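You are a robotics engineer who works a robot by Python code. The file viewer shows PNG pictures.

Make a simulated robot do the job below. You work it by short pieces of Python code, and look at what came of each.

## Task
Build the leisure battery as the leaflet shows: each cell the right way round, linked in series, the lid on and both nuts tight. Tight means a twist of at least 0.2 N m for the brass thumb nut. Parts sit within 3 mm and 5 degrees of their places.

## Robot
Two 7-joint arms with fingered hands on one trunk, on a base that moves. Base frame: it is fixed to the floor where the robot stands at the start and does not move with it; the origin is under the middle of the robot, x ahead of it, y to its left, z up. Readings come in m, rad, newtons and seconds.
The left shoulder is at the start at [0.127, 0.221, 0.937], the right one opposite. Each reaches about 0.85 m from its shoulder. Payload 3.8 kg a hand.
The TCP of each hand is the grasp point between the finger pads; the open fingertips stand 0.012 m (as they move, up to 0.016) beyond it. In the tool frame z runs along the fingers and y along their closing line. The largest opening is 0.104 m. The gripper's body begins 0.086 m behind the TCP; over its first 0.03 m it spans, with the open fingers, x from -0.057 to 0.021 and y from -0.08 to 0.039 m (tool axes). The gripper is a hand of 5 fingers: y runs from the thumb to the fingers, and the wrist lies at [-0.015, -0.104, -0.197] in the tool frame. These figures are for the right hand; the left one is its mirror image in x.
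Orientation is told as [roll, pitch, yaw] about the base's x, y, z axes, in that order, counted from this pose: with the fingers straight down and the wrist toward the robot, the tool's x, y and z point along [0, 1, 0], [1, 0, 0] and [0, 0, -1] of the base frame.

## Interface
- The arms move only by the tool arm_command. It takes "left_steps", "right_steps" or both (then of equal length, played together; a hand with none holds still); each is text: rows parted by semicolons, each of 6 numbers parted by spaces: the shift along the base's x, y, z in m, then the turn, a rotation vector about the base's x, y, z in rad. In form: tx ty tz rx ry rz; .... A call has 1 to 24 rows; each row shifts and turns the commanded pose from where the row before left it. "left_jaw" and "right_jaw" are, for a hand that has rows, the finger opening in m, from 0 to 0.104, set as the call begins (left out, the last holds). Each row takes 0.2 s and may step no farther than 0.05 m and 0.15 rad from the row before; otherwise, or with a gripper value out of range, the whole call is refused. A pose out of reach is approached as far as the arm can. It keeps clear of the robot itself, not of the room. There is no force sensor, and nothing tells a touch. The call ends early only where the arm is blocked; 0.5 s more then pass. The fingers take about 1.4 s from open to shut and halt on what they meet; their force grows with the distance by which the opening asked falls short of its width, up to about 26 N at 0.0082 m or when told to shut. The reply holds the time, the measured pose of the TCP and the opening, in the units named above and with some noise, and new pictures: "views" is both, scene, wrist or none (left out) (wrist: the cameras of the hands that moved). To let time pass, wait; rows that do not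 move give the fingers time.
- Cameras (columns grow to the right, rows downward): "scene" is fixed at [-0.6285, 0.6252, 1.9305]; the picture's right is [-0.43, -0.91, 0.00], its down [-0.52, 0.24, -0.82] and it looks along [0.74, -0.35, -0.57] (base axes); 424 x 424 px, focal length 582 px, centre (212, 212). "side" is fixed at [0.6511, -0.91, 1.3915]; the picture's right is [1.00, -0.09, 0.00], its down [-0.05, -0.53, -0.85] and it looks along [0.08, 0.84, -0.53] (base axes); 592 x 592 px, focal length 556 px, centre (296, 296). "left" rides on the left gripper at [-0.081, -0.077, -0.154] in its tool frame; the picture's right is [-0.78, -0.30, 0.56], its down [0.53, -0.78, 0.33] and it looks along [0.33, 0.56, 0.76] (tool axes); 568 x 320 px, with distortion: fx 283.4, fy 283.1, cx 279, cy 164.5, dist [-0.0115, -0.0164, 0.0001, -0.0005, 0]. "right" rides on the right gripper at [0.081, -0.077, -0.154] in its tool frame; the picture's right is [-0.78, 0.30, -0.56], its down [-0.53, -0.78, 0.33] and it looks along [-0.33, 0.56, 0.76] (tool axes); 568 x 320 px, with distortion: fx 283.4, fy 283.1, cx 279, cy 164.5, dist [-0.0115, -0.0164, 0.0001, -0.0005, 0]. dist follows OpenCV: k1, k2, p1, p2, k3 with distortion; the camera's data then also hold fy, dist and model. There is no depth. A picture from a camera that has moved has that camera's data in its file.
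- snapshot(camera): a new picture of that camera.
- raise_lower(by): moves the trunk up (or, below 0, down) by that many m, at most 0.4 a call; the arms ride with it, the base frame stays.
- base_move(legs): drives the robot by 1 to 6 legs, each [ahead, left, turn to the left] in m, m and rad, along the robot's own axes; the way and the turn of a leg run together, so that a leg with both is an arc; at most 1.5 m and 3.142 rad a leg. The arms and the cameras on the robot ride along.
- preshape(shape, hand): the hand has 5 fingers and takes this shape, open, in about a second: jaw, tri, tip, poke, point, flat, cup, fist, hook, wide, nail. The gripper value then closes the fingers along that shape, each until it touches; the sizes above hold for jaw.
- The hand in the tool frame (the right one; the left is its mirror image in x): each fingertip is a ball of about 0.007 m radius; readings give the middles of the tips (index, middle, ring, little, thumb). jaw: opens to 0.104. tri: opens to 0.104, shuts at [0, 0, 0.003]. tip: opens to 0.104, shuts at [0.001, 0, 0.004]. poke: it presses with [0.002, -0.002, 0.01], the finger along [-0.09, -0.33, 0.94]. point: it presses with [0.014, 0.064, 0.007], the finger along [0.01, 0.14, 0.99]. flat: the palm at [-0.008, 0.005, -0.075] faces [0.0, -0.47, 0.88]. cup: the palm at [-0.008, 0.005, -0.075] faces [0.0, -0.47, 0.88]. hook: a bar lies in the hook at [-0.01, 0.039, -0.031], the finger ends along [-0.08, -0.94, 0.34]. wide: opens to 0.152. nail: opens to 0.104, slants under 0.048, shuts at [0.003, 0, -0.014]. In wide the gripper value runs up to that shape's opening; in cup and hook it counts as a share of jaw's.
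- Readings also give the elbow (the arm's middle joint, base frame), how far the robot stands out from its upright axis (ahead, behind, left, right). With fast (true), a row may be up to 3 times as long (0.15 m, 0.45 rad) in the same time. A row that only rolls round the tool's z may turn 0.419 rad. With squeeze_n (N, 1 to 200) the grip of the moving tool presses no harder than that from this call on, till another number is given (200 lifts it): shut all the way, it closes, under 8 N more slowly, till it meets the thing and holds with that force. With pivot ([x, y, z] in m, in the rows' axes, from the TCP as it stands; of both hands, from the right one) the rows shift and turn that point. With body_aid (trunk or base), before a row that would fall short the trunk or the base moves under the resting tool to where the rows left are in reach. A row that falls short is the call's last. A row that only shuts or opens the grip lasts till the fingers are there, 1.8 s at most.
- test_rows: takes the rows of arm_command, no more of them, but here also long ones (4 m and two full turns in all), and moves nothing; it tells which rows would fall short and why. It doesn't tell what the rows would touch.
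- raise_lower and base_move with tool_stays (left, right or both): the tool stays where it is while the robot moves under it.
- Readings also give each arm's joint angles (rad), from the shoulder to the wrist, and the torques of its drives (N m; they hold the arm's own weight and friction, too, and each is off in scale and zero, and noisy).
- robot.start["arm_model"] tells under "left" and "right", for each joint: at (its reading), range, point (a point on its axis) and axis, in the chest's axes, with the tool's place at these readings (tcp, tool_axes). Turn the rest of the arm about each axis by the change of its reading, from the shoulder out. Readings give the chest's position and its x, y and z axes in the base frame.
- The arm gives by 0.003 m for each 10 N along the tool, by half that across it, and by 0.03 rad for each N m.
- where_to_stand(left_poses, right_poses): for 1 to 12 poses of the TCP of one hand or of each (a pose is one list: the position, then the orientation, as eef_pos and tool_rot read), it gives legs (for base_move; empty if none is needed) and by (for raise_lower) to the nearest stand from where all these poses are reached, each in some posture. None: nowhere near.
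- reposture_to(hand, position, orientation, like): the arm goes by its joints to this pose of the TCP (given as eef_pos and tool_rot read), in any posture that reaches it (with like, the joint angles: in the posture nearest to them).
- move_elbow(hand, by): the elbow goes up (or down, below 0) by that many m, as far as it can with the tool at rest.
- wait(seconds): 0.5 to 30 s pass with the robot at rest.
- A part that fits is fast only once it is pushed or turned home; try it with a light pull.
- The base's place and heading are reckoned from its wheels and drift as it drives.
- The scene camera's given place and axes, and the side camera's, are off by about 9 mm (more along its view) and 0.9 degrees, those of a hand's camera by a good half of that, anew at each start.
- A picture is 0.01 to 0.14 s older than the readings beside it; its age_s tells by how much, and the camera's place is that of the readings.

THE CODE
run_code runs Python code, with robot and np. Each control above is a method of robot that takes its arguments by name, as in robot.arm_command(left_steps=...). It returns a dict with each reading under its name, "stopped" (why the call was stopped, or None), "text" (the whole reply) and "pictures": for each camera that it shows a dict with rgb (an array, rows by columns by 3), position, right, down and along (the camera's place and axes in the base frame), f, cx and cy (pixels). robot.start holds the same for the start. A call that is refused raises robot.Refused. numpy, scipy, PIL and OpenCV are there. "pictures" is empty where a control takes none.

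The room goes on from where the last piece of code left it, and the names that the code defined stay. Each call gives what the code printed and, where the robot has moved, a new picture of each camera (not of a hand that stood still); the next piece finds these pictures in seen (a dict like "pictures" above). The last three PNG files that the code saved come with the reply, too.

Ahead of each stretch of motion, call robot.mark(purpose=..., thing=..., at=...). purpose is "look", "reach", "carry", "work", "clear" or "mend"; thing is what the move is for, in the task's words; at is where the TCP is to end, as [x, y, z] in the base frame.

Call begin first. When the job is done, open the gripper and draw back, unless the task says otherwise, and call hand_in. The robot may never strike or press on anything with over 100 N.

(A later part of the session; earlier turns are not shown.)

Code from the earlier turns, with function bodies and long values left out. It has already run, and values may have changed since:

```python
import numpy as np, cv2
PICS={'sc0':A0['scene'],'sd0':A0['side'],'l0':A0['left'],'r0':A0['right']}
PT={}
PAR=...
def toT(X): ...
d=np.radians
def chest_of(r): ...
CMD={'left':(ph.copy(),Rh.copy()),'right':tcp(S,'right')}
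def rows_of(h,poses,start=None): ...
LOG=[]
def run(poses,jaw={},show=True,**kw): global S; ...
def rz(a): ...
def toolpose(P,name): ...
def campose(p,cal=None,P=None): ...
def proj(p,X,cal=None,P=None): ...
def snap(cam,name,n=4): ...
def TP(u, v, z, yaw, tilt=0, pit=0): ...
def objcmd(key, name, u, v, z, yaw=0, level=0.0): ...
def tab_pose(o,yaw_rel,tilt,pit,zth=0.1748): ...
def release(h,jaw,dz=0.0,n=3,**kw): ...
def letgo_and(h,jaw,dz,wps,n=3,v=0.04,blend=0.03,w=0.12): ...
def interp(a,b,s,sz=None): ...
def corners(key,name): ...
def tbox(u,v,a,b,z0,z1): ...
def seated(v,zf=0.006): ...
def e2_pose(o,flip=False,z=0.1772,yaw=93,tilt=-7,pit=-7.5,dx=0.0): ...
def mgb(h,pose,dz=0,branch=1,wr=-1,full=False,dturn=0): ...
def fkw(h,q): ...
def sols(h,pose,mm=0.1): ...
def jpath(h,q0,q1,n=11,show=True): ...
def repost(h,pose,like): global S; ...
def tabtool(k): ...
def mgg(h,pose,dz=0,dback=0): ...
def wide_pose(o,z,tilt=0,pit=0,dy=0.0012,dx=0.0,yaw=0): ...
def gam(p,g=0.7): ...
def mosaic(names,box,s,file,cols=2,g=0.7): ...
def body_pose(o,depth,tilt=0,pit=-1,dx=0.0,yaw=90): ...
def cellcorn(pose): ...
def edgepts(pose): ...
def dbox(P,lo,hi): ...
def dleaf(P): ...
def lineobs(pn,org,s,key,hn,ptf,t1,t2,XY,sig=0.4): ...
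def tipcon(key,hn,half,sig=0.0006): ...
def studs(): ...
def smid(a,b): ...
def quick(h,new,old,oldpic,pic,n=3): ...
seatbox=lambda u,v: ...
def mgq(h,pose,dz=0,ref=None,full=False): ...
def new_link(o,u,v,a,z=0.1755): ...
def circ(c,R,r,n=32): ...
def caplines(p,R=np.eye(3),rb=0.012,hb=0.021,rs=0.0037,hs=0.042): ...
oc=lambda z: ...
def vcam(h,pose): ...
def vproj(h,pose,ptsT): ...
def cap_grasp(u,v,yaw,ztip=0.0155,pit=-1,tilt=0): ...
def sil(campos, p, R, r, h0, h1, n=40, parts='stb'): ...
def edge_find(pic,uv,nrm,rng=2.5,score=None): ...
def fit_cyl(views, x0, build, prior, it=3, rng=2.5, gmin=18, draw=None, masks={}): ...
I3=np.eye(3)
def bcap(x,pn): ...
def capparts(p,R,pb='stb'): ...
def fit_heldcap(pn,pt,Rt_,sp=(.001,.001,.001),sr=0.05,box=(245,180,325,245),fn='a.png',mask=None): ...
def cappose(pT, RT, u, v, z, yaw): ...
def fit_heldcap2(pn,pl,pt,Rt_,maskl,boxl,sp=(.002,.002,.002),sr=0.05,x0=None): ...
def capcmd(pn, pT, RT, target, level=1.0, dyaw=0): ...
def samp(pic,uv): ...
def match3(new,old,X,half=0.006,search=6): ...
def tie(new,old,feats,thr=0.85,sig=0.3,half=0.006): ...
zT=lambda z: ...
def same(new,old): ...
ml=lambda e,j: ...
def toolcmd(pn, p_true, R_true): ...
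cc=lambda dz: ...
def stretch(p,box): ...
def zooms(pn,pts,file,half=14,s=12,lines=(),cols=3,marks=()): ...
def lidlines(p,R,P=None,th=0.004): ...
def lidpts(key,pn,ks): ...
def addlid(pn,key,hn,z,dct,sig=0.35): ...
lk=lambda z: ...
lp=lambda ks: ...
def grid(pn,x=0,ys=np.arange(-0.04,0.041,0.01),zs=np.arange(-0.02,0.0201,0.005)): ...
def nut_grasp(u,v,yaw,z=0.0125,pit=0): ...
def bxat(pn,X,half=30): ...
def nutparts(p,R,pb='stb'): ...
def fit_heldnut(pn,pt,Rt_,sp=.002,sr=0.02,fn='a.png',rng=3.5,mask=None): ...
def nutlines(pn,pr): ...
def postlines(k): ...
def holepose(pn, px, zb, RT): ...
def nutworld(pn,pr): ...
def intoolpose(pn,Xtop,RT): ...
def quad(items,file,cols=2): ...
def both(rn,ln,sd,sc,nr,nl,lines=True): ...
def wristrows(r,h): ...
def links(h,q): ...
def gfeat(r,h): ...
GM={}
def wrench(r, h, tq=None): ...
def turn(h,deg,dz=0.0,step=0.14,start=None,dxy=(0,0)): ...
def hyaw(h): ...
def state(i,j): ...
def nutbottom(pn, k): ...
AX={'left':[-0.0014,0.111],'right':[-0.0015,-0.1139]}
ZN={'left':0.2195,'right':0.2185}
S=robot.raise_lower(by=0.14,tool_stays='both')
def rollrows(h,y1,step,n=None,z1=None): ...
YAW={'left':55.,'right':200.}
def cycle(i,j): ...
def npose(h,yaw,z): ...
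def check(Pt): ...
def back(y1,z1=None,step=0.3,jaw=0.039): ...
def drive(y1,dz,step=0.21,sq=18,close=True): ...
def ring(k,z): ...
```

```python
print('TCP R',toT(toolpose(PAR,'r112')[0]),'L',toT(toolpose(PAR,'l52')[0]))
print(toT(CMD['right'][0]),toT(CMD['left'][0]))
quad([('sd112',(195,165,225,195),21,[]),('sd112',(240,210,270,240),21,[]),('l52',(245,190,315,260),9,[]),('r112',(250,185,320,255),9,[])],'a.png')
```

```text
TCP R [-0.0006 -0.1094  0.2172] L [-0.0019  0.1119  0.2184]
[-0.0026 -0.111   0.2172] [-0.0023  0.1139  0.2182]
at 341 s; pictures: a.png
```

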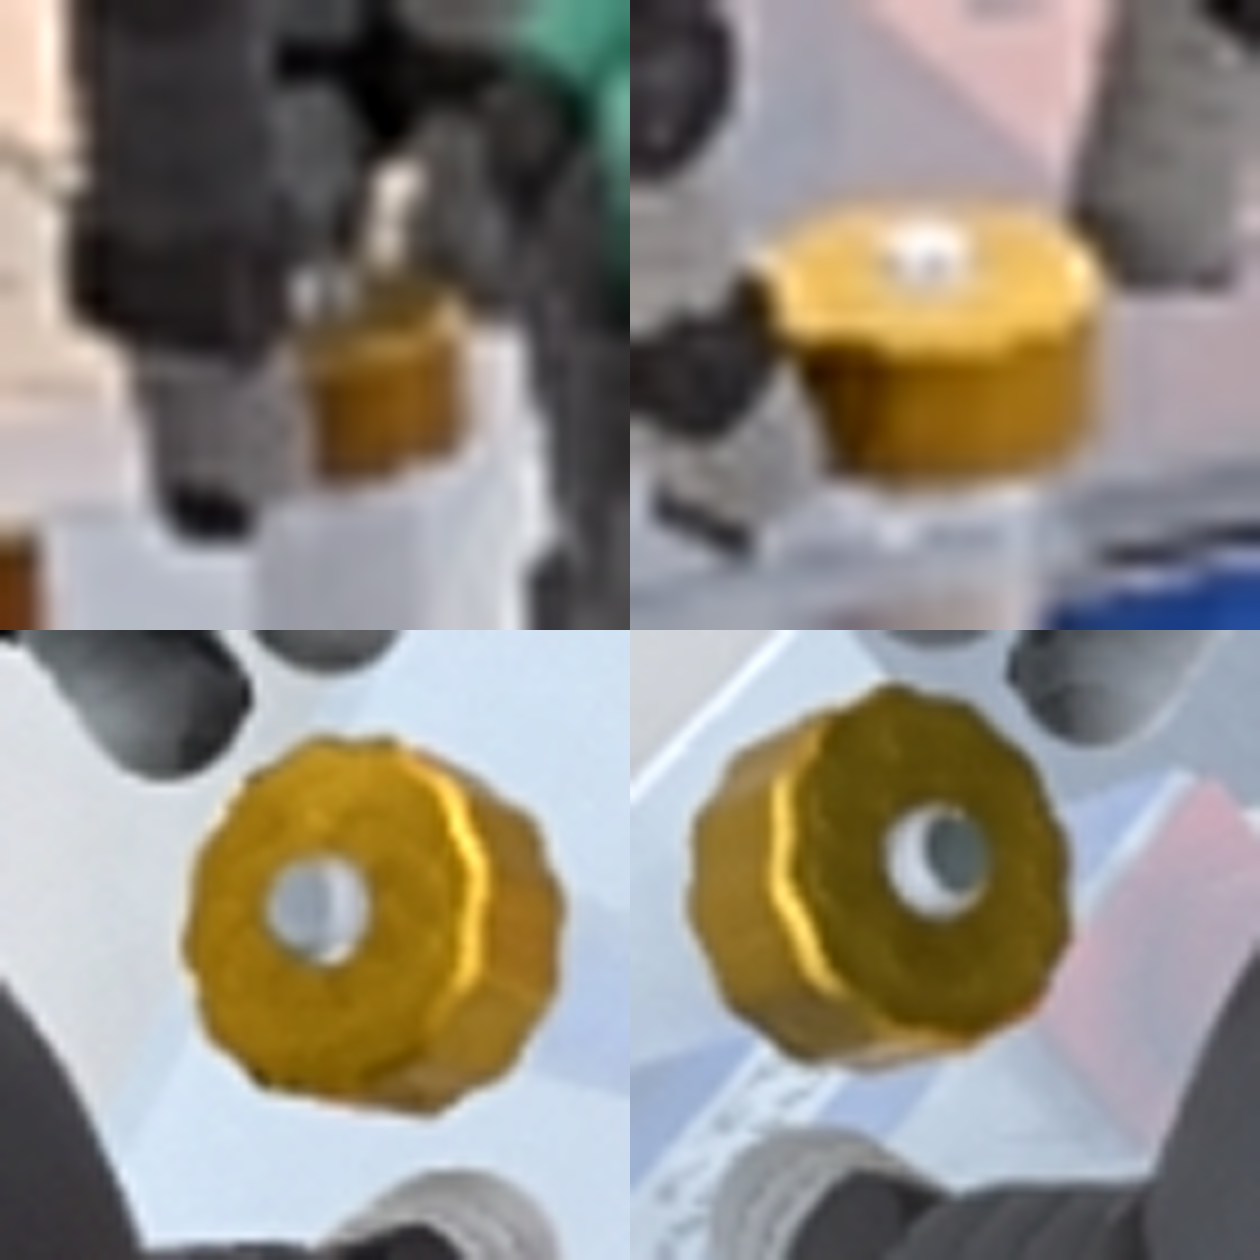

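```python
drive({'left':-70,'right':75},0.0)
wl,wr=wrench(S,'left')[0],wrench(S,'right')[0]; print(wl,wr)
if abs(wl[5])<0.15 and abs(wr[5])<0.15:
    drive({'left':-195,'right':-50},0.0,close=False)
state(113,53); print('bottoms',nutbottom('sd113','L'),nutbottom('sd113','R'))
```

```text
left t 344.9 err mm [4.5 3.  0. ] rot [-0.002 -0.007  0.017] w 0.0149 q [1.405, 0.67, -1.808, 1.724, 1.635, -0.635, -0.415] elb [0.23, 0.3827, 1.3015] tq [16.01, -2.01, 4.64, 5.65, 1.84, -0.68, 0.24]
right t 344.9 err mm [ 3.4  3.4 -0.3] rot [0.001 0.001 0.005] w 0.0176 q [1.58, 1.257, -2.046, 1.957, 1.845, -0.581, -0.737] elb [0.5643, -0.4361, 1.3363] tq [8.47, -2.64, 9.0, 2.78, 1.93, 0.68, 0.26]
[-12.23  -1.19   2.3    0.04   0.04  -0.12] [-4.34  6.99 -0.11  0.16  0.08  0.03]
left t 347.9 err mm [  0.9 -10.6  -0.2] rot [-0.012  0.001  0.006] w 0.0107 q [1.367, -0.04, -1.775, 0.836, 1.861, -1.855, -2.651] elb [0.3647, 0.2312, 1.2879] tq [28.82, 5.93, 1.45, -3.1, -2.6, -1.03, 0.12]
right t 347.9 err mm [ 4.9 -6.5 -1.2] rot [-0.001 -0.012 -0.003] w 0.0032 q [1.295, 0.873, -1.78, 2.096, 0.717, -1.766, 2.339] elb [0.603, -0.3382, 1.2907] tq [10.26, -5.62, 11.06, 5.12, 1.17, 2.54, 0.06]
wrench L [ 9.85 10.25  2.17  0.01 -0.01 -0.23] R [-6.78 15.57 -0.94  0.06  0.18 -0.24] yaw 165 -50
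[[0.0088, 0.0096, 0.0027], [-0.0078, 0.0078, 0.0043], [-0.0093, 0.0047, -0.003]] [[-0.0087, 0.0175, 0.006], [0.0089, 0.0047, 0.001], [0.0051, -0.0101, 0.0009]]
TCP R [ 0.0011 -0.1208  0.216 ] L [-0.004   0.1017  0.2178]
bottoms 0.2042 0.2038
at 348 s; pictures: scene, right, left, side, a.png, b.png
```

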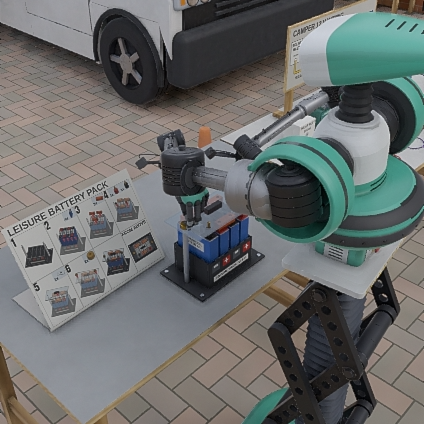

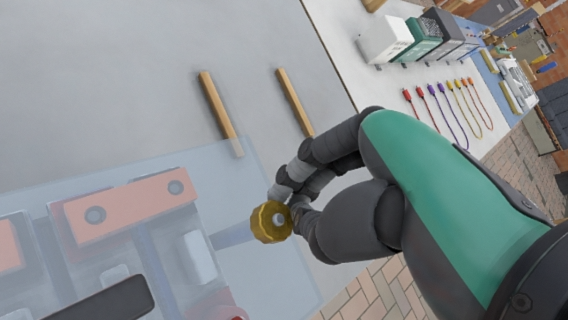

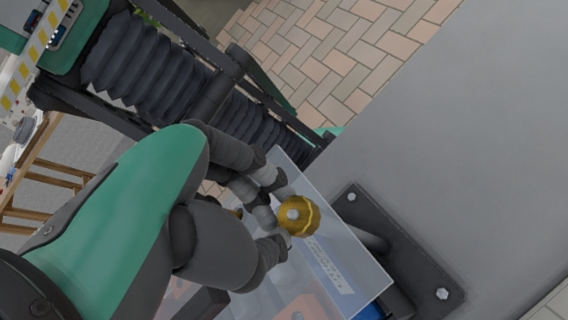

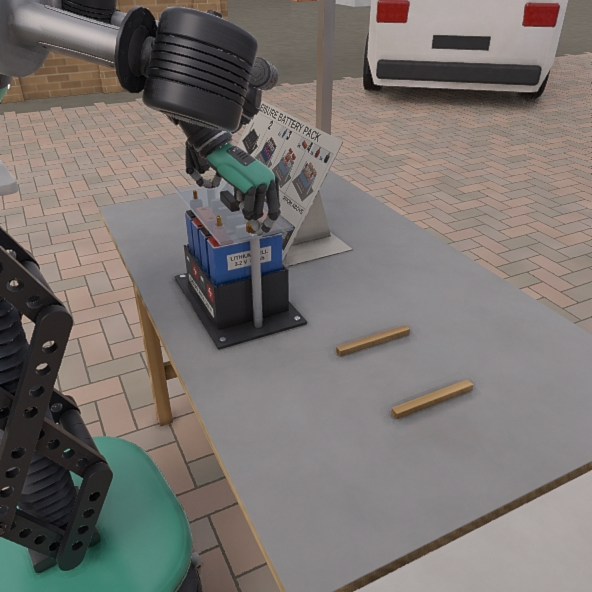

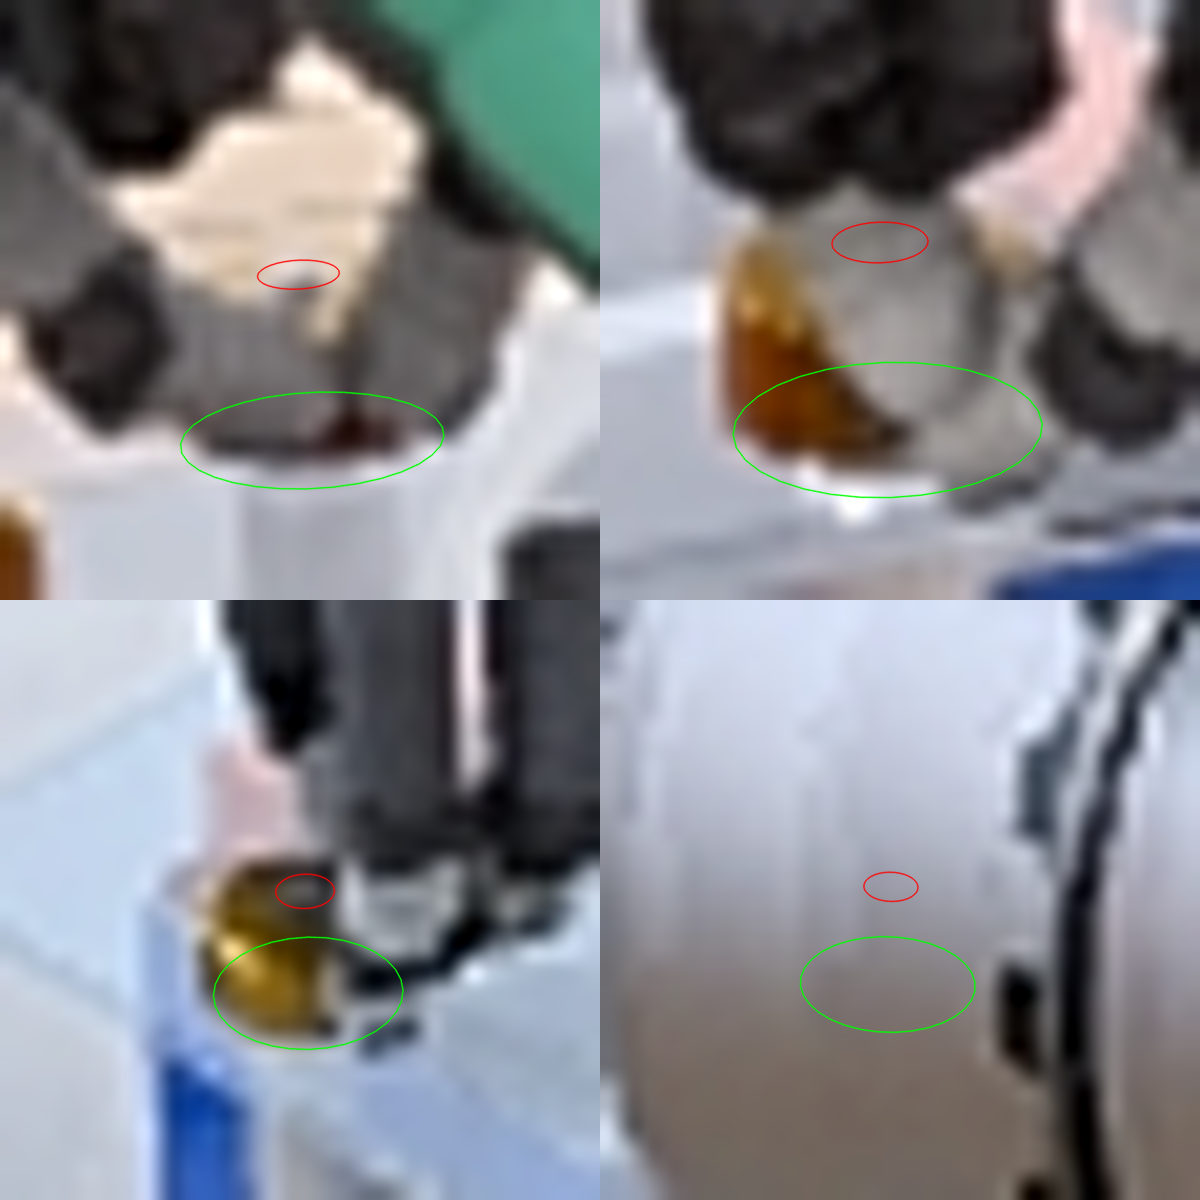

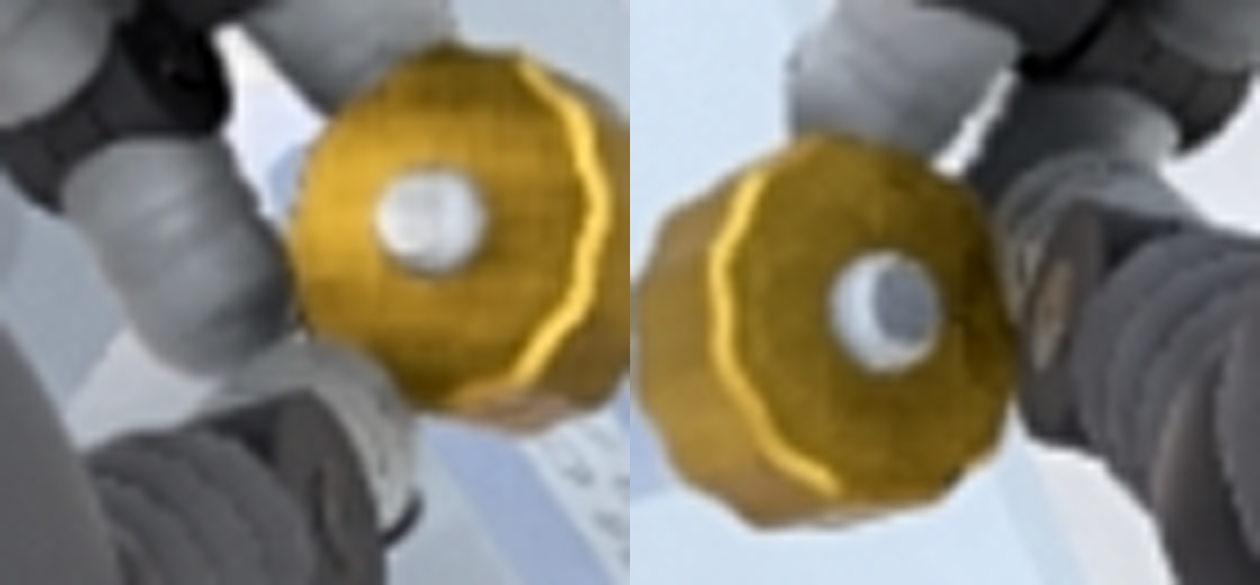

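```python
back({'left':-70,'right':75},jaw=0.042)
snap('side','sd114',5); snap('right','r114',5); snap('left','l54',5); snap('scene','sc114',5)
print('bottoms',nutbottom('sd114','L'),nutbottom('sd114','R'),wrench(S,'left')[0],wrench(S,'right')[0])
print('TCP R',toT(toolpose(PAR,'r114')[0]),'L',toT(toolpose(PAR,'l54')[0]))
print([S['right_fingertips'][k] for k in(0,1,4)],[S['left_fingertips'][k] for k in(0,1,4)])
quad([('sd114',(195,165,225,195),21,[]),('sd114',(240,210,270,240),21,[]),('l54',(245,185,315,255),9,[]),('r114',(250,185,320,255),9,[])],'a.png')
```

```text
left t 351.9 err mm [ 1.4  0.1 -1. ] rot [ 0.004 -0.     0.007] w 0.0432 q [1.351, 0.674, -1.745, 1.726, 1.592, -0.682, -0.414] elb [0.2294, 0.3772, 1.2951] tq [20.49, 1.69, 5.77, 1.88, 0.19, 0.93, -0.08]
right t 351.9 err mm [-0.3  3.5  0.1] rot [0.004 0.002 0.003] w 0.0419 q [1.599, 1.251, -2.077, 1.958, 1.854, -0.565, -0.737] elb [0.5628, -0.4317, 1.3424] tq [10.07, -0.93, 9.18, 0.16, 0.34, 0.44, -0.01]
bottoms 0.2046 0.2133 [ 0.19 -0.22 -0.59 -0.   -0.03  0.02] [-0.22 -0.99 -0.87 -0.05  0.01 -0.02]
TCP R [-0.0006 -0.1099  0.2169] L [0.0003 0.1118 0.2173]
[[0.0095, 0.0278, 0.0038], [-0.0092, 0.0274, 0.0037], [0.0001, -0.0295, 0.0031]] [[-0.0081, 0.0276, 0.0038], [0.0077, 0.0277, 0.0041], [-0.0004, -0.0291, 0.0035]]
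at 352 s; pictures: scene, right, left, side, a.png
```

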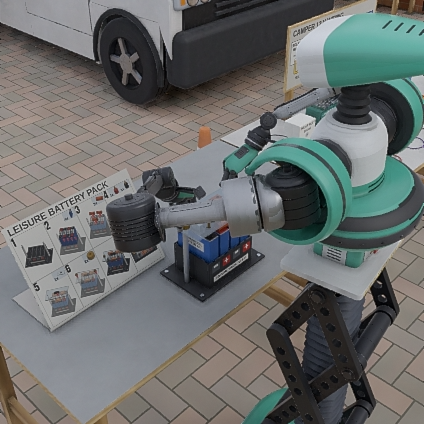

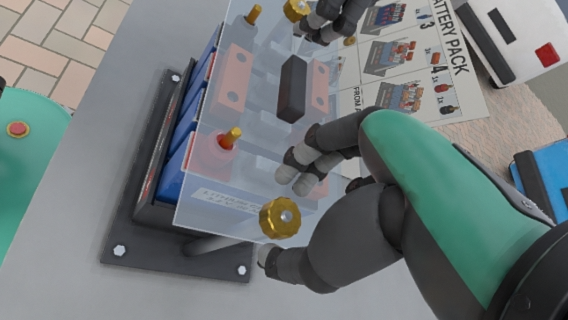

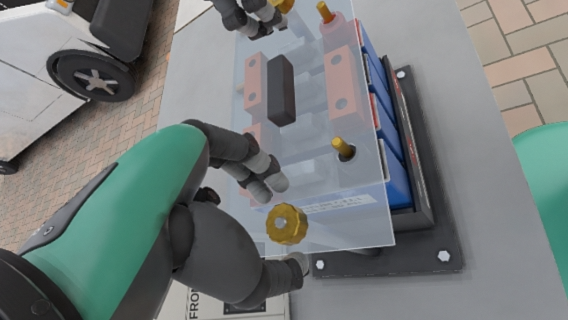

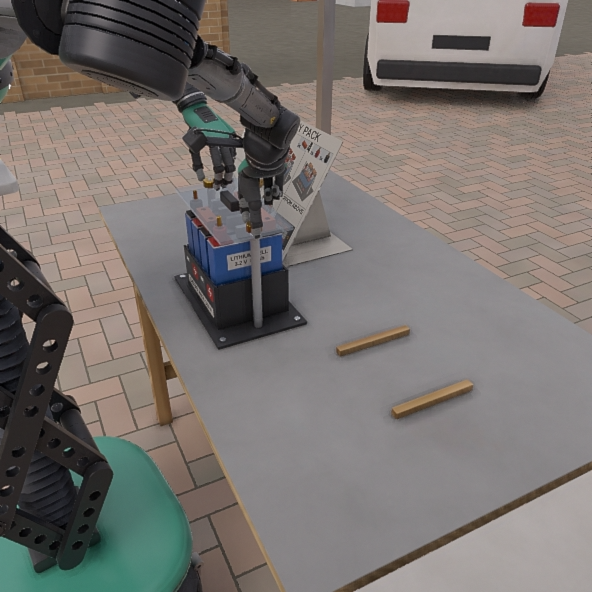

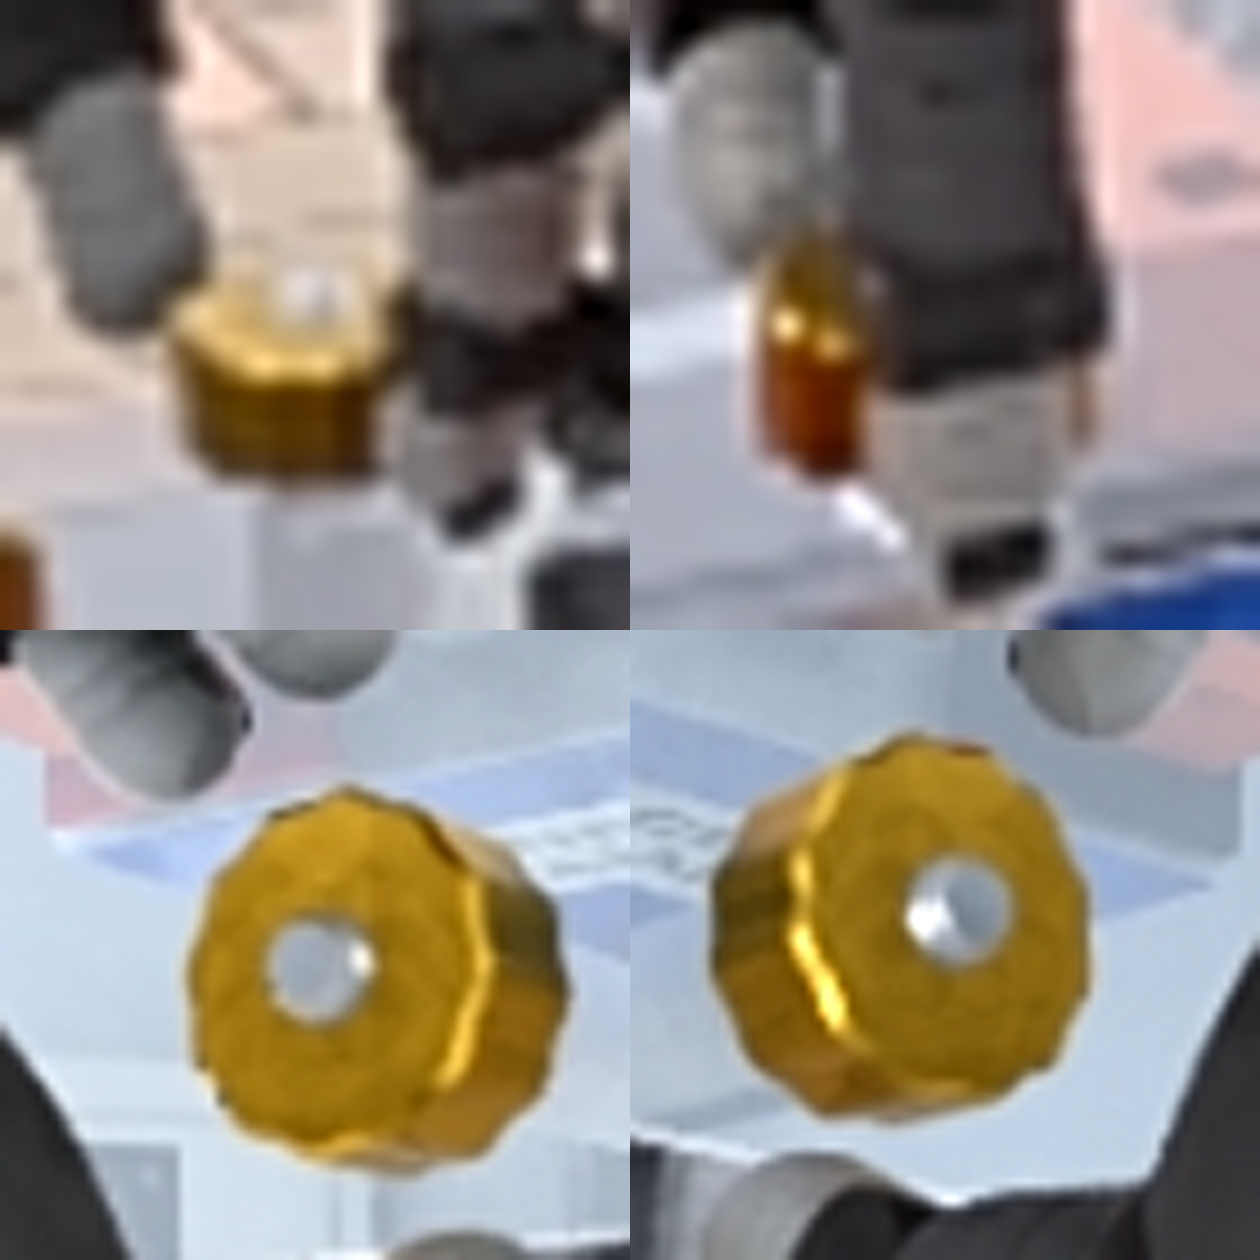

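```python
def brass(v):
    return (v[...,0]*0.6+v[...,1]*0.4-v[...,2])/(v.sum(-1)/3+25)
def nutfit(pn,k,N=12,ztop=0.2172,verbose=False,Ns=None):
    P=PICS[pn]; o=campose(P)[1]; c0=np.array(PT['p'+k],float).copy(); c0[2]=zT(ztop)
    # start from the brass blob near the hand
    B=brass(P['rgb'].astype(float)); from scipy import ndimage as ni
    m=B>0.45; m[:170]=0; m[270:]=0; m[:,:235]=0; m[:,335:]=0
    lab,n=ni.label(ni.binary_fill_holes(m)); j=1+np.argmax([(lab==i+1).sum() for i in range(n)]); yy,xx=np.nonzero(lab==j); tgt=np.array([xx.mean()+.5,yy.mean()+.5])
    c=c0.copy()
    for it in range(8):
        f=lambda c:proj(P,c-[0,0,0.007]); J=np.c_[(f(c+[1e-4,0,0])-f(c))/1e-4,(f(c+[0,1e-4,0])-f(c))/1e-4]; c[:2]+=np.linalg.solve(J,tgt-f(c))
    a0=np.arctan2(o[1]-c[1],o[0]-c[0]); rs=np.arange(0.009,0.0165,0.00005)
    for it in range(3):
        TH=[];RR=[];SIDE=[]
        for side,(ac,dz) in enumerate([(a0+np.pi,0.0),(a0,-0.014)]):
            for a in ac+np.radians(np.arange(-80,80.1,2)):
                X=c+np.outer(rs,[np.cos(a),np.sin(a),0])+[0,0,dz]; b=brass(samp(P,proj(P,X)))
                hi=np.median(b[(rs>0.0095)&(rs<0.011)]); lo=np.median(b[rs>0.015])
                if hi-lo<0.3: continue
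                th=lo+0.35*(hi-lo); i=np.argmax((b<th)&(rs>0.0105))
                r=rs[i-1]+(rs[i]-rs[i-1])*(b[i-1]-th)/(b[i-1]-b[i]+1e-9)
                TH.append(a);RR.append(r);SIDE.append(side)
        TH,RR,SIDE=map(np.array,(TH,RR,SIDE))
        def fit(N):
            A=np.c_[np.ones_like(TH),np.cos(TH),np.sin(TH),SIDE-.5,np.cos(2*TH),np.sin(2*TH),np.cos(N*TH),np.sin(N*TH)]; w=np.ones_like(TH)
            for _ in range(6):
                x=np.linalg.lstsq(A*w[:,None],RR*w,rcond=None)[0]; e=RR-A@x; w=1/np.sqrt(1+(e/0.00025)**2)
            return x,e
        A=np.c_[np.ones_like(TH),np.cos(TH),np.sin(TH)]; x0=np.linalg.lstsq(A,RR,rcond=None)[0]; c[:2]+=x0[1:3]
    if Ns: print([(n,round(1000*np.hypot(*fit(n)[0][6:8]),2)) for n in Ns])
    x,e=fit(N); ph=np.degrees(np.arctan2(x[7],x[6])/N)%(360/N)
    t,Rt=toolpose(PAR,pn); ct=Rt.T@(c-t)
    return dict(ph=round(float(ph),1),amp=round(1000*float(np.hypot(x[6],x[7])),2),r=round(1000*x[0],1),rms=round(1000*float(np.median(abs(e))),2),tool=np.round(1000*ct,1),T=np.round(toT(c),4))
for pn,k in [('r112','R'),('r113','R'),('r114','R'),('l52','L'),('l53','L'),('l54','L')]:
    print(pn,nutfit(pn,k,Ns=range(8,18)))
```

```text
[(8, np.float64(0.07)), (9, np.float64(0.03)), (10, np.float64(0.1)), (11, np.float64(0.03)), (12, np.float64(0.23)), (13, np.float64(0.02)), (14, np.float64(0.03)), (15, np.float64(0.0)), (16, np.float64(0.02)), (17, np.float64(0.02))]
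r112 {'ph': 16.3, 'amp': 0.23, 'r': np.float64(12.8), 'rms': 0.06, 'tool': array([2.6, 1.5, 0. ]), 'T': array([-0.001 , -0.1124,  0.2172])}
[(8, np.float64(0.13)), (9, np.float64(0.07)), (10, np.float64(0.08)), (11, np.float64(0.17)), (12, np.float64(0.19)), (13, np.float64(0.1)), (14, np.float64(0.06)), (15, np.float64(0.07)), (16, np.float64(0.05)), (17, np.float64(0.06))]
r113 {'ph': 11.6, 'amp': 0.19, 'r': np.float64(12.7), 'rms': 0.1, 'tool': array([ 5.5, -7.1, -1.3]), 'T': array([ 0.0008, -0.1118,  0.2172])}
[(8, np.float64(0.08)), (9, np.float64(0.04)), (10, np.float64(0.14)), (11, np.float64(0.08)), (12, np.float64(0.25)), (13, np.float64(0.06)), (14, np.float64(0.03)), (15, np.float64(0.04)), (16, np.float64(0.03)), (17, np.float64(0.05))]
r114 {'ph': 13.1, 'amp': 0.25, 'r': np.float64(12.9), 'rms': 0.07, 'tool': array([-0.2, -1.2, -0.3]), 'T': array([-0.0007, -0.1111,  0.2172])}
[(8, np.float64(0.09)), (9, np.float64(0.02)), (10, np.float64(0.11)), (11, np.float64(0.01)), (12, np.float64(0.22)), (13, np.float64(0.03)), (14, np.float64(0.03)), (15, np.float64(0.01)), (16, np.float64(0.02)), (17, np.float64(0.03))]
l52 {'ph': 1.7, 'amp': 0.22, 'r': np.float64(12.9), 'rms': 0.07, 'tool': array([0.1, 1.2, 1.2]), 'T': array([-0.0014,  0.113 ,  0.2172])}
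[(8, np.float64(0.07)), (9, np.float64(0.08)), (10, np.float64(0.07)), (11, np.float64(0.19)), (12, np.float64(0.2)), (13, np.float64(0.07)), (14, np.float64(0.09)), (15, np.float64(0.05)), (16, np.float64(0.05)), (17, np.float64(0.03))]
l53 {'ph': 14.0, 'amp': 0.2, 'r': np.float64(13.0), 'rms': 0.09, 'tool': array([-10.6,   0.4,   0.4]), 'T': array([-0.0017,  0.112 ,  0.2172])}
[(8, np.float64(0.07)), (9, np.float64(0.03)), (10, np.float64(0.1)), (11, np.float64(0.02)), (12, np.float64(0.24)), (13, np.float64(0.02)), (14, np.float64(0.04)), (15, np.float64(0.02)), (16, np.float64(0.03)), (17, np.float64(0.02))]
l54 {'ph': 13.7, 'amp': 0.24, 'r': np.float64(12.8), 'rms': 0.05, 'tool': array([-0.2, -0.2,  0.1]), 'T': array([-0.    ,  0.112 ,  0.2172])}
at 352 s; pictures: none, as the robot has not moved
```

```python
def meas(i,j,hs=('left','right')):
    out={}
    for h in hs:
        pn=('l%d'%j) if h=='left' else ('r%d'%i); k='L' if h=='left' else 'R'
        snap(h,pn,4); nf=nutfit(pn,k)
        tq=[S[h+'_joint torques']]
        for _ in range(8):
            q=robot.snapshot(camera=h)
            if h+'_joint torques' in q: tq.append(q[h+'_joint torques'])
        w=wrench(S,h,np.mean(tq,0))[0]; t=toT(toolpose(PAR,pn)[0]); dd=t-nf['T']
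        tw=w[5]+dd[0]*w[1]-dd[1]*w[0]
        print(h,'yaw %.1f'%hyaw(h),'phase',nf['ph'],'amp',nf['amp'],'nut in tool',nf['tool'],'w',w,'twist on nut %.3f'%tw,'n',len(tq),'tq',np.round(np.mean(tq,0),2),'width',S[h+'_width'])
        print('   tips',[S[h+'_fingertips'][n] for n in(0,1,4)])
        out[h]=(nf['ph'],tw)
    it=[(('l%d'%j) if h=='left' else ('r%d'%i),(235,170,335,270),6,[]) for h in hs]
    quad(it,'b.png',cols=len(it)); return out
Pt={}
for h,y1 in (('left',-90),('right',55)):
    ZN[h]-=0.001
    Pt[h]=[npose(h,YAW[h],ZN[h])]
Pt={h:Pt[h]+[Pt[h][0]]*3+[npose(h,YAW[h]-a,ZN[h]) for a in (3,8,13,17,20)] for h in Pt}
check(Pt)
robot.mark(purpose='work',thing='brass thumb nuts: tighten clockwise',at=list(map(float,Pt['right'][-1][0])))
ok=run(Pt,{'left':0.0,'right':0.0},squeeze_n=30); assert ok
YAW['left']=-90.; YAW['right']=55.
meas(115,55)
```

```text
left t 354.2 err mm [ 1.8  2.1 -1.9] rot [ 0.001 -0.007  0.015] w 0.0185 q [1.295, 0.602, -1.656, 1.559, 1.871, -0.88, -0.967] elb [0.2425, 0.3692, 1.2775] tq [20.87, -0.65, 5.41, 3.02, 0.86, 0.74, -0.1]
right t 354.2 err mm [2.8 4.1 0.8] rot [ 0.005 -0.007  0.004] w 0.0139 q [1.621, 1.3, -2.129, 2.084, 1.269, -0.469, 0.059] elb [0.5548, -0.4474, 1.343] tq [5.18, -1.96, 4.97, 3.72, 1.61, 0.06, 0.17]
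left yaw -89.1 phase 14.6 amp 0.2 nut in tool [-1.6  1.  -1.3] w [-0.65 -3.2  -1.34  0.03 -0.02 -0.08] twist on nut -0.084 n 1 tq [20.87 -0.65  5.41  3.02  0.86  0.74 -0.1 ] width 0.0185
   tips [[-0.0091, 0.0168, 0.0037], [0.0099, 0.0137, 0.002], [-0.0041, -0.0175, 0.0034]]
right yaw 55.3 phase 13.5 amp 0.2 nut in tool [ 1.7 -1.9 -0.5] w [-10.9    2.08  -1.98   0.12   0.11   0.19] twist on nut 0.201 n 1 tq [ 5.18 -1.96  4.97  3.72  1.61  0.06  0.17] width 0.0139
   tips [[0.0103, 0.0126, 0.0036], [-0.0071, 0.0128, 0.0039], [0.0007, -0.0203, 0.003]]
at 354 s; pictures: scene, right, left, side, b.png
```

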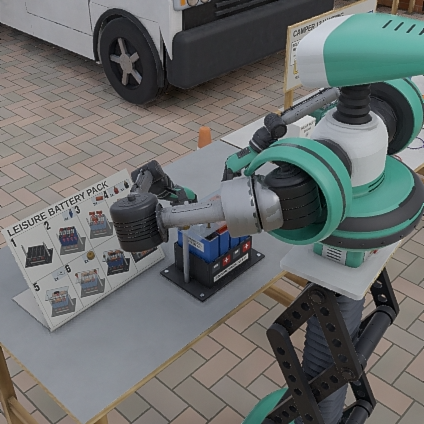

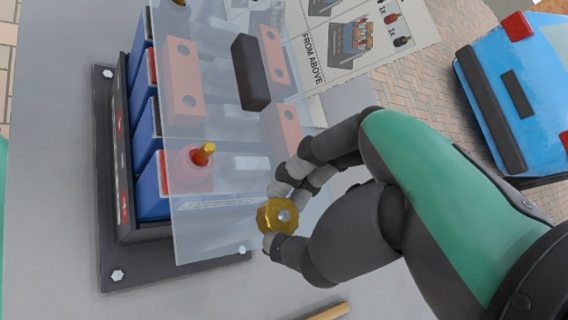

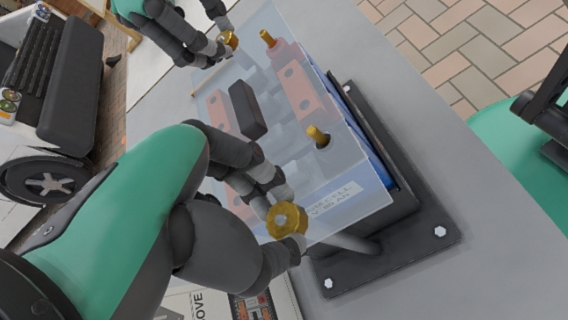

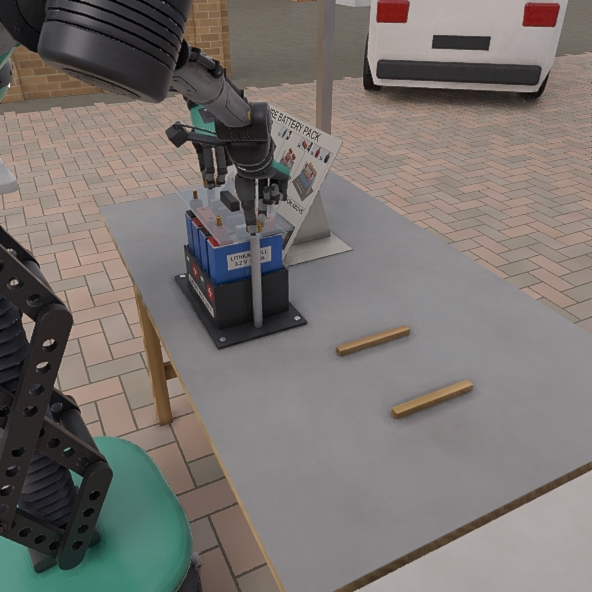

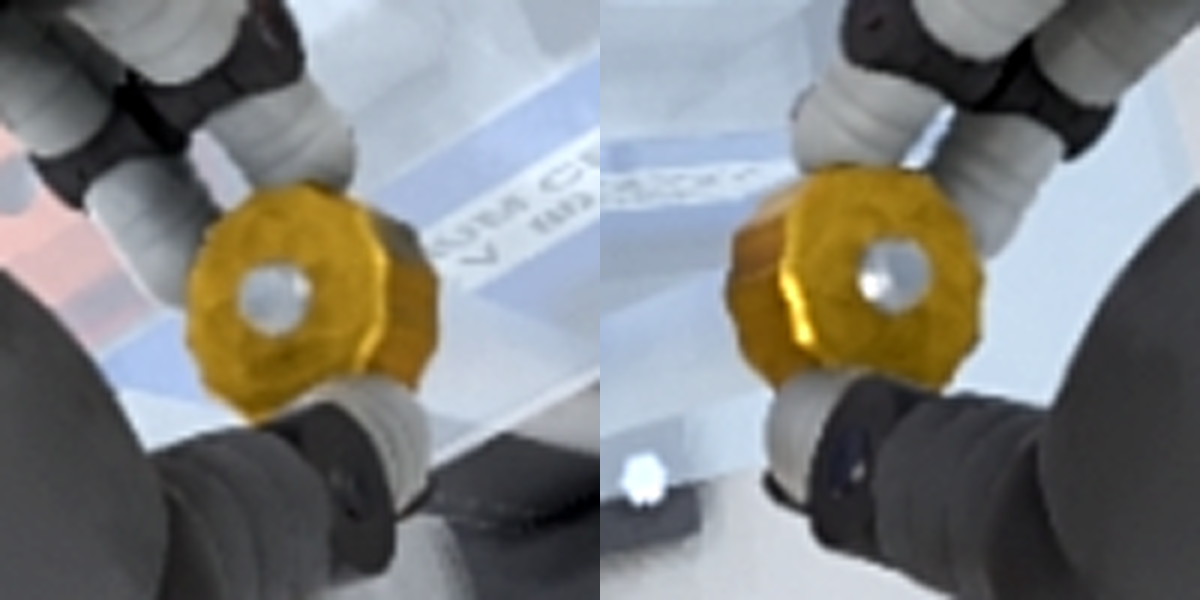

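```python
def jac(r,h):
    x=GM[h]; tq=np.array(r[h+'_joint torques']); e=(tq-x[28:35])/(1+x[21:28])-gfeat(r,h)@x[:21]
    cp,cR=chest_of(r); Rs,axs,ps,p=links(h,np.array(r[h+'_joint angles'])); W=rz(-PAR['T_a'])@cR
    J=np.c_[np.cross(axs,p-ps)@W.T,axs@W.T]; return e,J
np.set_printoptions(suppress=True,linewidth=170)
for h in ('left','right'):
    e,J=jac(S,h); print(h); print(np.round(np.c_[J,e],3))
print(PAR['T_a'])
q=robot.snapshot(camera='side'); print([k for k in q]); print(q['text'][:600])
for n,r in enumerate(LOG[-22:]):
    try:
        print(r['time'],*[ '%s w %.4f e %s'%(h[0],r[h+'_width'],np.round(jac(r,h)[0],2)) for h in ('left','right')])
    except Exception as ex: print(ex)
```

```text
left
[[ 0.352  0.055  0.415  0.153 -0.988  0.     0.024]
 [ 0.124  0.522 -0.058  0.273  0.043  0.961 -1.979]
 [ 0.275 -0.147  0.402 -0.696 -0.681  0.228 -0.738]
 [-0.31  -0.301  0.101 -0.328  0.02  -0.944  1.389]
 [-0.117 -0.13   0.077 -0.647  0.724  0.24   0.329]
 [ 0.183 -0.117  0.051 -0.561 -0.664  0.494  0.139]
 [-0.035 -0.013  0.009 -0.014  0.604  0.797 -0.022]]
right
[[ 0.352  0.055  0.382  0.153 -0.988  0.    -4.615]
 [ 0.066 -0.359  0.001  0.046  0.007 -0.999 -1.292]
 [ 0.324  0.152  0.371  0.412 -0.911  0.013 -4.012]
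 [-0.356  0.355  0.095  0.443  0.213  0.871  3.245]
 [-0.107  0.076  0.01   0.491  0.755 -0.434  1.472]
 [ 0.1    0.168  0.106  0.848 -0.529  0.039 -0.881]
 [-0.022  0.03   0.009  0.348  0.498 -0.794  0.186]]
0.37696607764535317
['stopped', 'text', 'taken', 'pictures']
taken
265.1 l w 0.0194 e [-0.88 -1.39 -0.2   0.71  0.58  0.18 -0.03] r w 0.0192 e [-0.24  0.44  0.07 -1.04 -0.86  0.18 -0.  ]
266.3 l w 0.0184 e [-0.05  0.22  0.15 -0.12  0.   -0.03 -0.  ] r w 0.0189 e [ 0.15  0.18  0.27 -0.31 -0.29 -0.08  0.01]
267.4 l w 0.0188 e [-4.6   0.15 -1.88  0.67  0.99  0.24 -0.05] r w 0.0186 e [-3.69  0.84 -2.35  0.02 -1.17  1.1  -0.08]
269.9 l w 0.0191 e [-1.35 -0.25 -0.97  1.16  0.63 -0.45 -0.07] r w 0.0189 e [-2.56  0.61 -2.35 -0.27 -1.23  0.39 -0.1 ]
274.4 l w 0.0180 e [-0.6  -1.11 -0.55  0.48 -0.38  1.43 -0.15] r w 0.0184 e [-3.82  0.8  -2.74 -0.96 -0.75 -1.22 -0.14]
276.6 l w 0.0402 e [ 1.75  0.18 -0.06  0.45 -0.07 -0.18  0.01] r w 0.0430 e [-1.5   0.59 -0.41 -0.1  -0.05 -0.11  0.04]
279.4 l w 0.0403 e [ 2.1   0.8   0.14  0.17 -0.03 -0.15  0.07] r w 0.0429 e [-0.25  0.52  0.07  0.14  0.16 -0.16 -0.06]
283.3 l w 0.0403 e [ 1.17 -0.85 -0.39 -0.34  0.11 -0.08  0.01] r w 0.0429 e [ 0.04  0.44  0.35 -0.2   0.05  0.11  0.03]
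289.2 l w 0.0190 e [ 0.18 -2.61  0.57  0.99  0.66  0.3  -0.12] r w 0.0189 e [-2.32  1.03 -2.17 -0.2   1.4  -1.31 -0.16]
294.4 l w 0.0393 e [ 0.84 -0.82 -0.63 -0.03  0.26 -0.14 -0.09] r w 0.0397 e [-0.49  0.3  -0.46  0.15 -0.03  0.09 -0.06]
299.8 l w 0.0170 e [ 1.22 -1.64  0.76 -0.33 -0.04  0.27 -0.02] r w 0.0190 e [ 0.19 -2.07  1.29  0.75 -0.57  1.28  0.18]
305.9 l w 0.0391 e [ 0.79 -0.1   0.03  0.46  0.05 -0.07  0.03] r w 0.0398 e [ 0.01  0.21  0.13 -0.14 -0.06  0.06 -0.02]
312.4 l w 0.0178 e [ 4.26  0.17  0.68 -0.73 -0.63  0.3   0.03] r w 0.0191 e [-0.03 -2.09  1.04  0.61  0.08  1.42  0.09]
318.0 l w 0.0407 e [ 0.8  -0.52 -0.14  0.05  0.1  -0.02 -0.05] r w 0.0405 e [ 0.5   0.7  -0.41  0.   -0.1   0.13  0.02]
324.6 l w 0.0180 e [ 2.22 -1.52  0.97 -0.42  0.    0.13 -0.03] r w 0.0199 e [ 2.1  -2.46  2.92  0.16 -1.02  1.57  0.23]
329.7 l w 0.0396 e [ 1.21 -0.86 -0.46 -0.35  0.14 -0.18 -0.02] r w 0.0408 e [-0.17 -0.3  -0.22 -0.2  -0.    0.04 -0.01]
335.5 l w 0.0174 e [ 1.87 -1.84  0.57  0.19  0.48 -0.   -0.11] r w 0.0175 e [ 0.92 -2.42  2.67 -0.16 -1.46  2.28  0.38]
341.0 l w 0.0390 e [ 0.81 -1.17 -0.22 -0.07  0.06 -0.16 -0.01] r w 0.0405 e [-0.56 -0.06  0.12 -0.24  0.05  0.07 -0.02]
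344.9 l w 0.0149 e [-4.18 -3.35 -1.59  4.58  1.65 -1.55  0.32] r w 0.0176 e [-2.1  -2.31 -0.45  2.47  1.39 -0.    0.28]
347.9 l w 0.0107 e [ 5.51  6.21 -2.07 -3.66 -3.08 -0.39  0.2 ] r w 0.0032 e [-1.52 -6.42  2.18  4.43  1.81  3.12  0.08]
351.9 l w 0.0432 e [ 0.22  0.33 -0.44  0.26 -0.04  0.04 -0.  ] r w 0.0419 e [-0.65 -0.33 -0.24 -0.32 -0.16 -0.25  0.01]
354.2 l w 0.0185 e [ 0.02 -1.98 -0.74  1.39  0.33  0.14 -0.02] r w 0.0139 e [-4.61 -1.29 -4.01  3.25  1.47 -0.88  0.19]
at 354 s; pictures: none, as the robot has not moved
```

```python
def avgread(n=4,show=True):
    global S
    rs=[]
    for _ in range(n):
        S=robot.wait(seconds=0.5); rs.append(S)
        if show:
            for h in ('left','right'): print(S['time'],h[0],'w',S[h+'_width'],np.round(jac(S,h)[0],2),wrench(S,h)[0],[S[h+'_fingertips'][n][:2] for n in(0,1,4)])
    return rs
rs=avgread(4)
print(S['text'])
```

```text
354.7 l w 0.0181 [-0.82 -1.64 -0.19  1.29  0.31  0.23 -0.06] [-0.23 -3.37 -1.45  0.01 -0.02 -0.11] [[-0.0091, 0.0168], [0.0099, 0.0137], [0.0016, -0.0159]]
354.7 r w 0.0131 [-4.33 -0.73 -3.42  2.96  1.35 -0.69  0.23] [-9.65  2.   -1.66  0.12  0.08  0.1 ] [[0.0111, 0.013], [-0.0052, 0.0113], [0.0014, -0.0202]]
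355.2 l w 0.0182 [-0.17 -2.05 -0.55  1.04  0.26  0.12 -0.06] [-0.38 -2.94 -1.36  0.03 -0.   -0.13] [[-0.0091, 0.0168], [0.0099, 0.0137], [0.0016, -0.0159]]
355.2 r w 0.0131 [-4.23 -1.1  -3.53  2.97  1.53 -0.69  0.18] [-10.84   2.01  -0.77   0.16   0.13   0.23] [[0.0111, 0.013], [-0.0056, 0.0124], [0.0014, -0.0202]]
355.7 l w 0.0182 [-0.14 -2.34 -0.56  1.08  0.24  0.07 -0.11] [-0.41 -2.96 -1.38  0.04  0.   -0.2 ] [[-0.0091, 0.0168], [0.0099, 0.0137], [0.0016, -0.0159]]
355.7 r w 0.0132 [-4.22 -1.45 -3.86  3.1   1.48 -0.64  0.17] [-10.24   2.83  -2.15   0.14   0.12   0.24] [[0.0093, 0.0131], [-0.0056, 0.0124], [0.0014, -0.0202]]
356.2 l w 0.0182 [-0.17 -2.25 -0.39  1.3   0.28  0.03 -0.04] [-0.79 -2.75 -0.93  0.06 -0.01 -0.12] [[-0.0091, 0.0168], [0.0099, 0.0137], [0.0016, -0.0159]]
356.2 r w 0.0132 [-4.31 -1.06 -3.45  2.96  1.38 -0.65  0.17] [-9.76  2.3  -1.72  0.13  0.1   0.2 ] [[0.0093, 0.0131], [-0.0056, 0.0124], [0.0014, -0.0202]]
time: 356.2
left_eef_pos: [0.5683, 0.1495, 0.9958]
left_tool_rot: [0.004, -0.002, -1.179]
left_width: 0.0182
left_shape: tri
left_fingertips: [[-0.0091, 0.0168, 0.0037], [0.0099, 0.0137, 0.002], [0.0249, -0.0053, -0.0647], [0.0375, -0.0057, -0.0714], [0.0016, -0.0159, 0.0025]]
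left_joint angles: [1.293, 0.602, -1.655, 1.559, 1.873, -0.881, -0.969]
left_joint torques: [20.64, -0.91, 5.75, 2.95, 0.82, 0.63, -0.12]
left_elbow: [0.2454, 0.3708, 1.282]
right_eef_pos: [0.6532, -0.0587, 0.9967]
right_tool_rot: [-0.007, -0.009, 1.336]
right_width: 0.0132
right_shape: tri
right_fingertips: [[0.0093, 0.0131, 0.0042], [-0.0056, 0.0124, 0.0037], [-0.025, -0.0054, -0.065], [-0.0364, -0.0054, -0.0707], [0.0014, -0.0202, 0.0029]]
right_joint angles: [1.621, 1.3, -2.128, 2.086, 1.253, -0.471, 0.075]
right_joint torques: [5.51, -1.75, 5.58, 3.46, 1.5, 0.28, 0.15]
right_elbow: [0.5548, -0.4474, 1.343]
trunk travel left (down, up): [-0.422, 0.035]
robot x, y, heading: [0.2041, -0.0783, 0.527]
stands out: [0.51, 0.369, 0.431, 0.568]
chest position: [0.1824, -0.0901, 1.3539]
chest axes: [[0.8623, 0.5063, -0.0046], [-0.5063, 0.8623, 0.0001], [0.004, 0.0023, 1.0]]
at 356 s; pictures: scene, side
```

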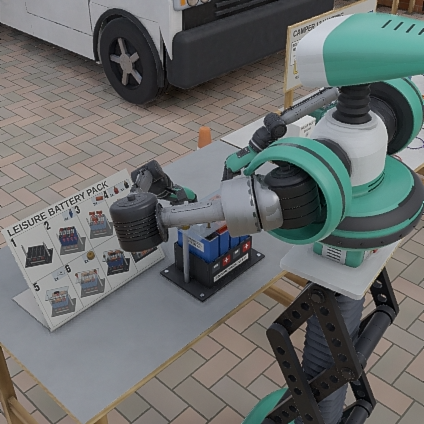

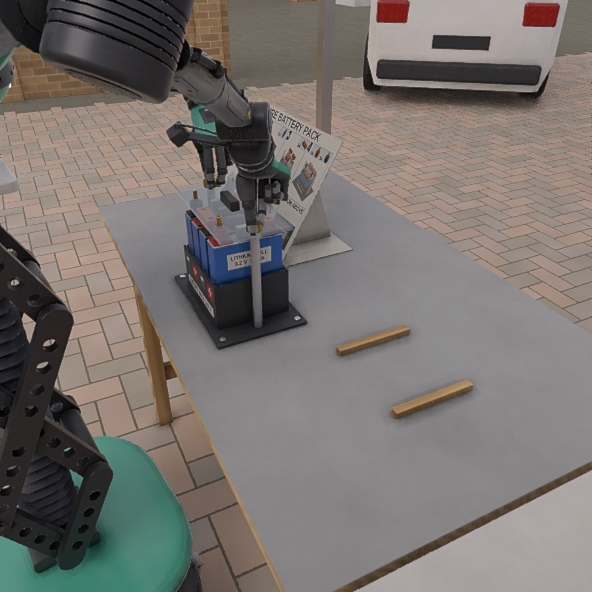

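```python
snap('right','r116',4); snap('left','l56',4)
print(nutfit('r116','R'),nutfit('l56','L'))
print([k for k in PICS if k[0] in 'lr' and k[1:].isdigit()][-30:])
bl=(215,150,335,290); br=(235,150,355,290)
quad([('l49',bl,4,[]),('l51',bl,4,[]),('l56',bl,4,[]),('r109',br,4,[]),('r111',br,4,[]),('r116',br,4,[])],'a.png',cols=3)
for pn in ['l49','l51','r109','r111']: print(pn,nutfit(pn,'L' if pn[0]=='l' else 'R',ztop=0.218))
```

```text
{'ph': 13.4, 'amp': 0.21, 'r': np.float64(12.8), 'rms': 0.1, 'tool': array([ 3.5, -2.5, -0.5]), 'T': array([-0.0004, -0.1117,  0.2172])} {'ph': 14.3, 'amp': 0.24, 'r': np.float64(12.8), 'rms': 0.06, 'tool': array([-2. ,  0.7, -1.5]), 'T': array([-0.0005,  0.1112,  0.2172])}
['r102', 'l42', 'r103', 'l43', 'r104', 'l44', 'r105', 'l45', 'r106', 'l46', 'r107', 'l47', 'r108', 'l48', 'r109', 'l49', 'r110', 'l50', 'r111', 'l51', 'r112', 'l52', 'r113', 'l53', 'r114', 'l54', 'l55', 'r115', 'r116', 'l56']
l49 {'ph': 2.5, 'amp': 0.19, 'r': np.float64(13.0), 'rms': 0.11, 'tool': array([ 1.1,  0.6, -1. ]), 'T': array([-0.0008,  0.1116,  0.218 ])}
l51 {'ph': 1.5, 'amp': 0.17, 'r': np.float64(13.0), 'rms': 0.1, 'tool': array([ 0.1,  0.6, -0.8]), 'T': array([-0.0017,  0.1119,  0.218 ])}
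r109 {'ph': 15.7, 'amp': 0.18, 'r': np.float64(12.9), 'rms': 0.13, 'tool': array([ 1.9,  1.6, -1.6]), 'T': array([ 0.0002, -0.1122,  0.218 ])}
r111 {'ph': 15.4, 'amp': 0.2, 'r': np.float64(12.9), 'rms': 0.13, 'tool': array([ 3.5,  1.4, -0.8]), 'T': array([ 0.0003, -0.1113,  0.218 ])}
at 356 s; pictures: a.png
```

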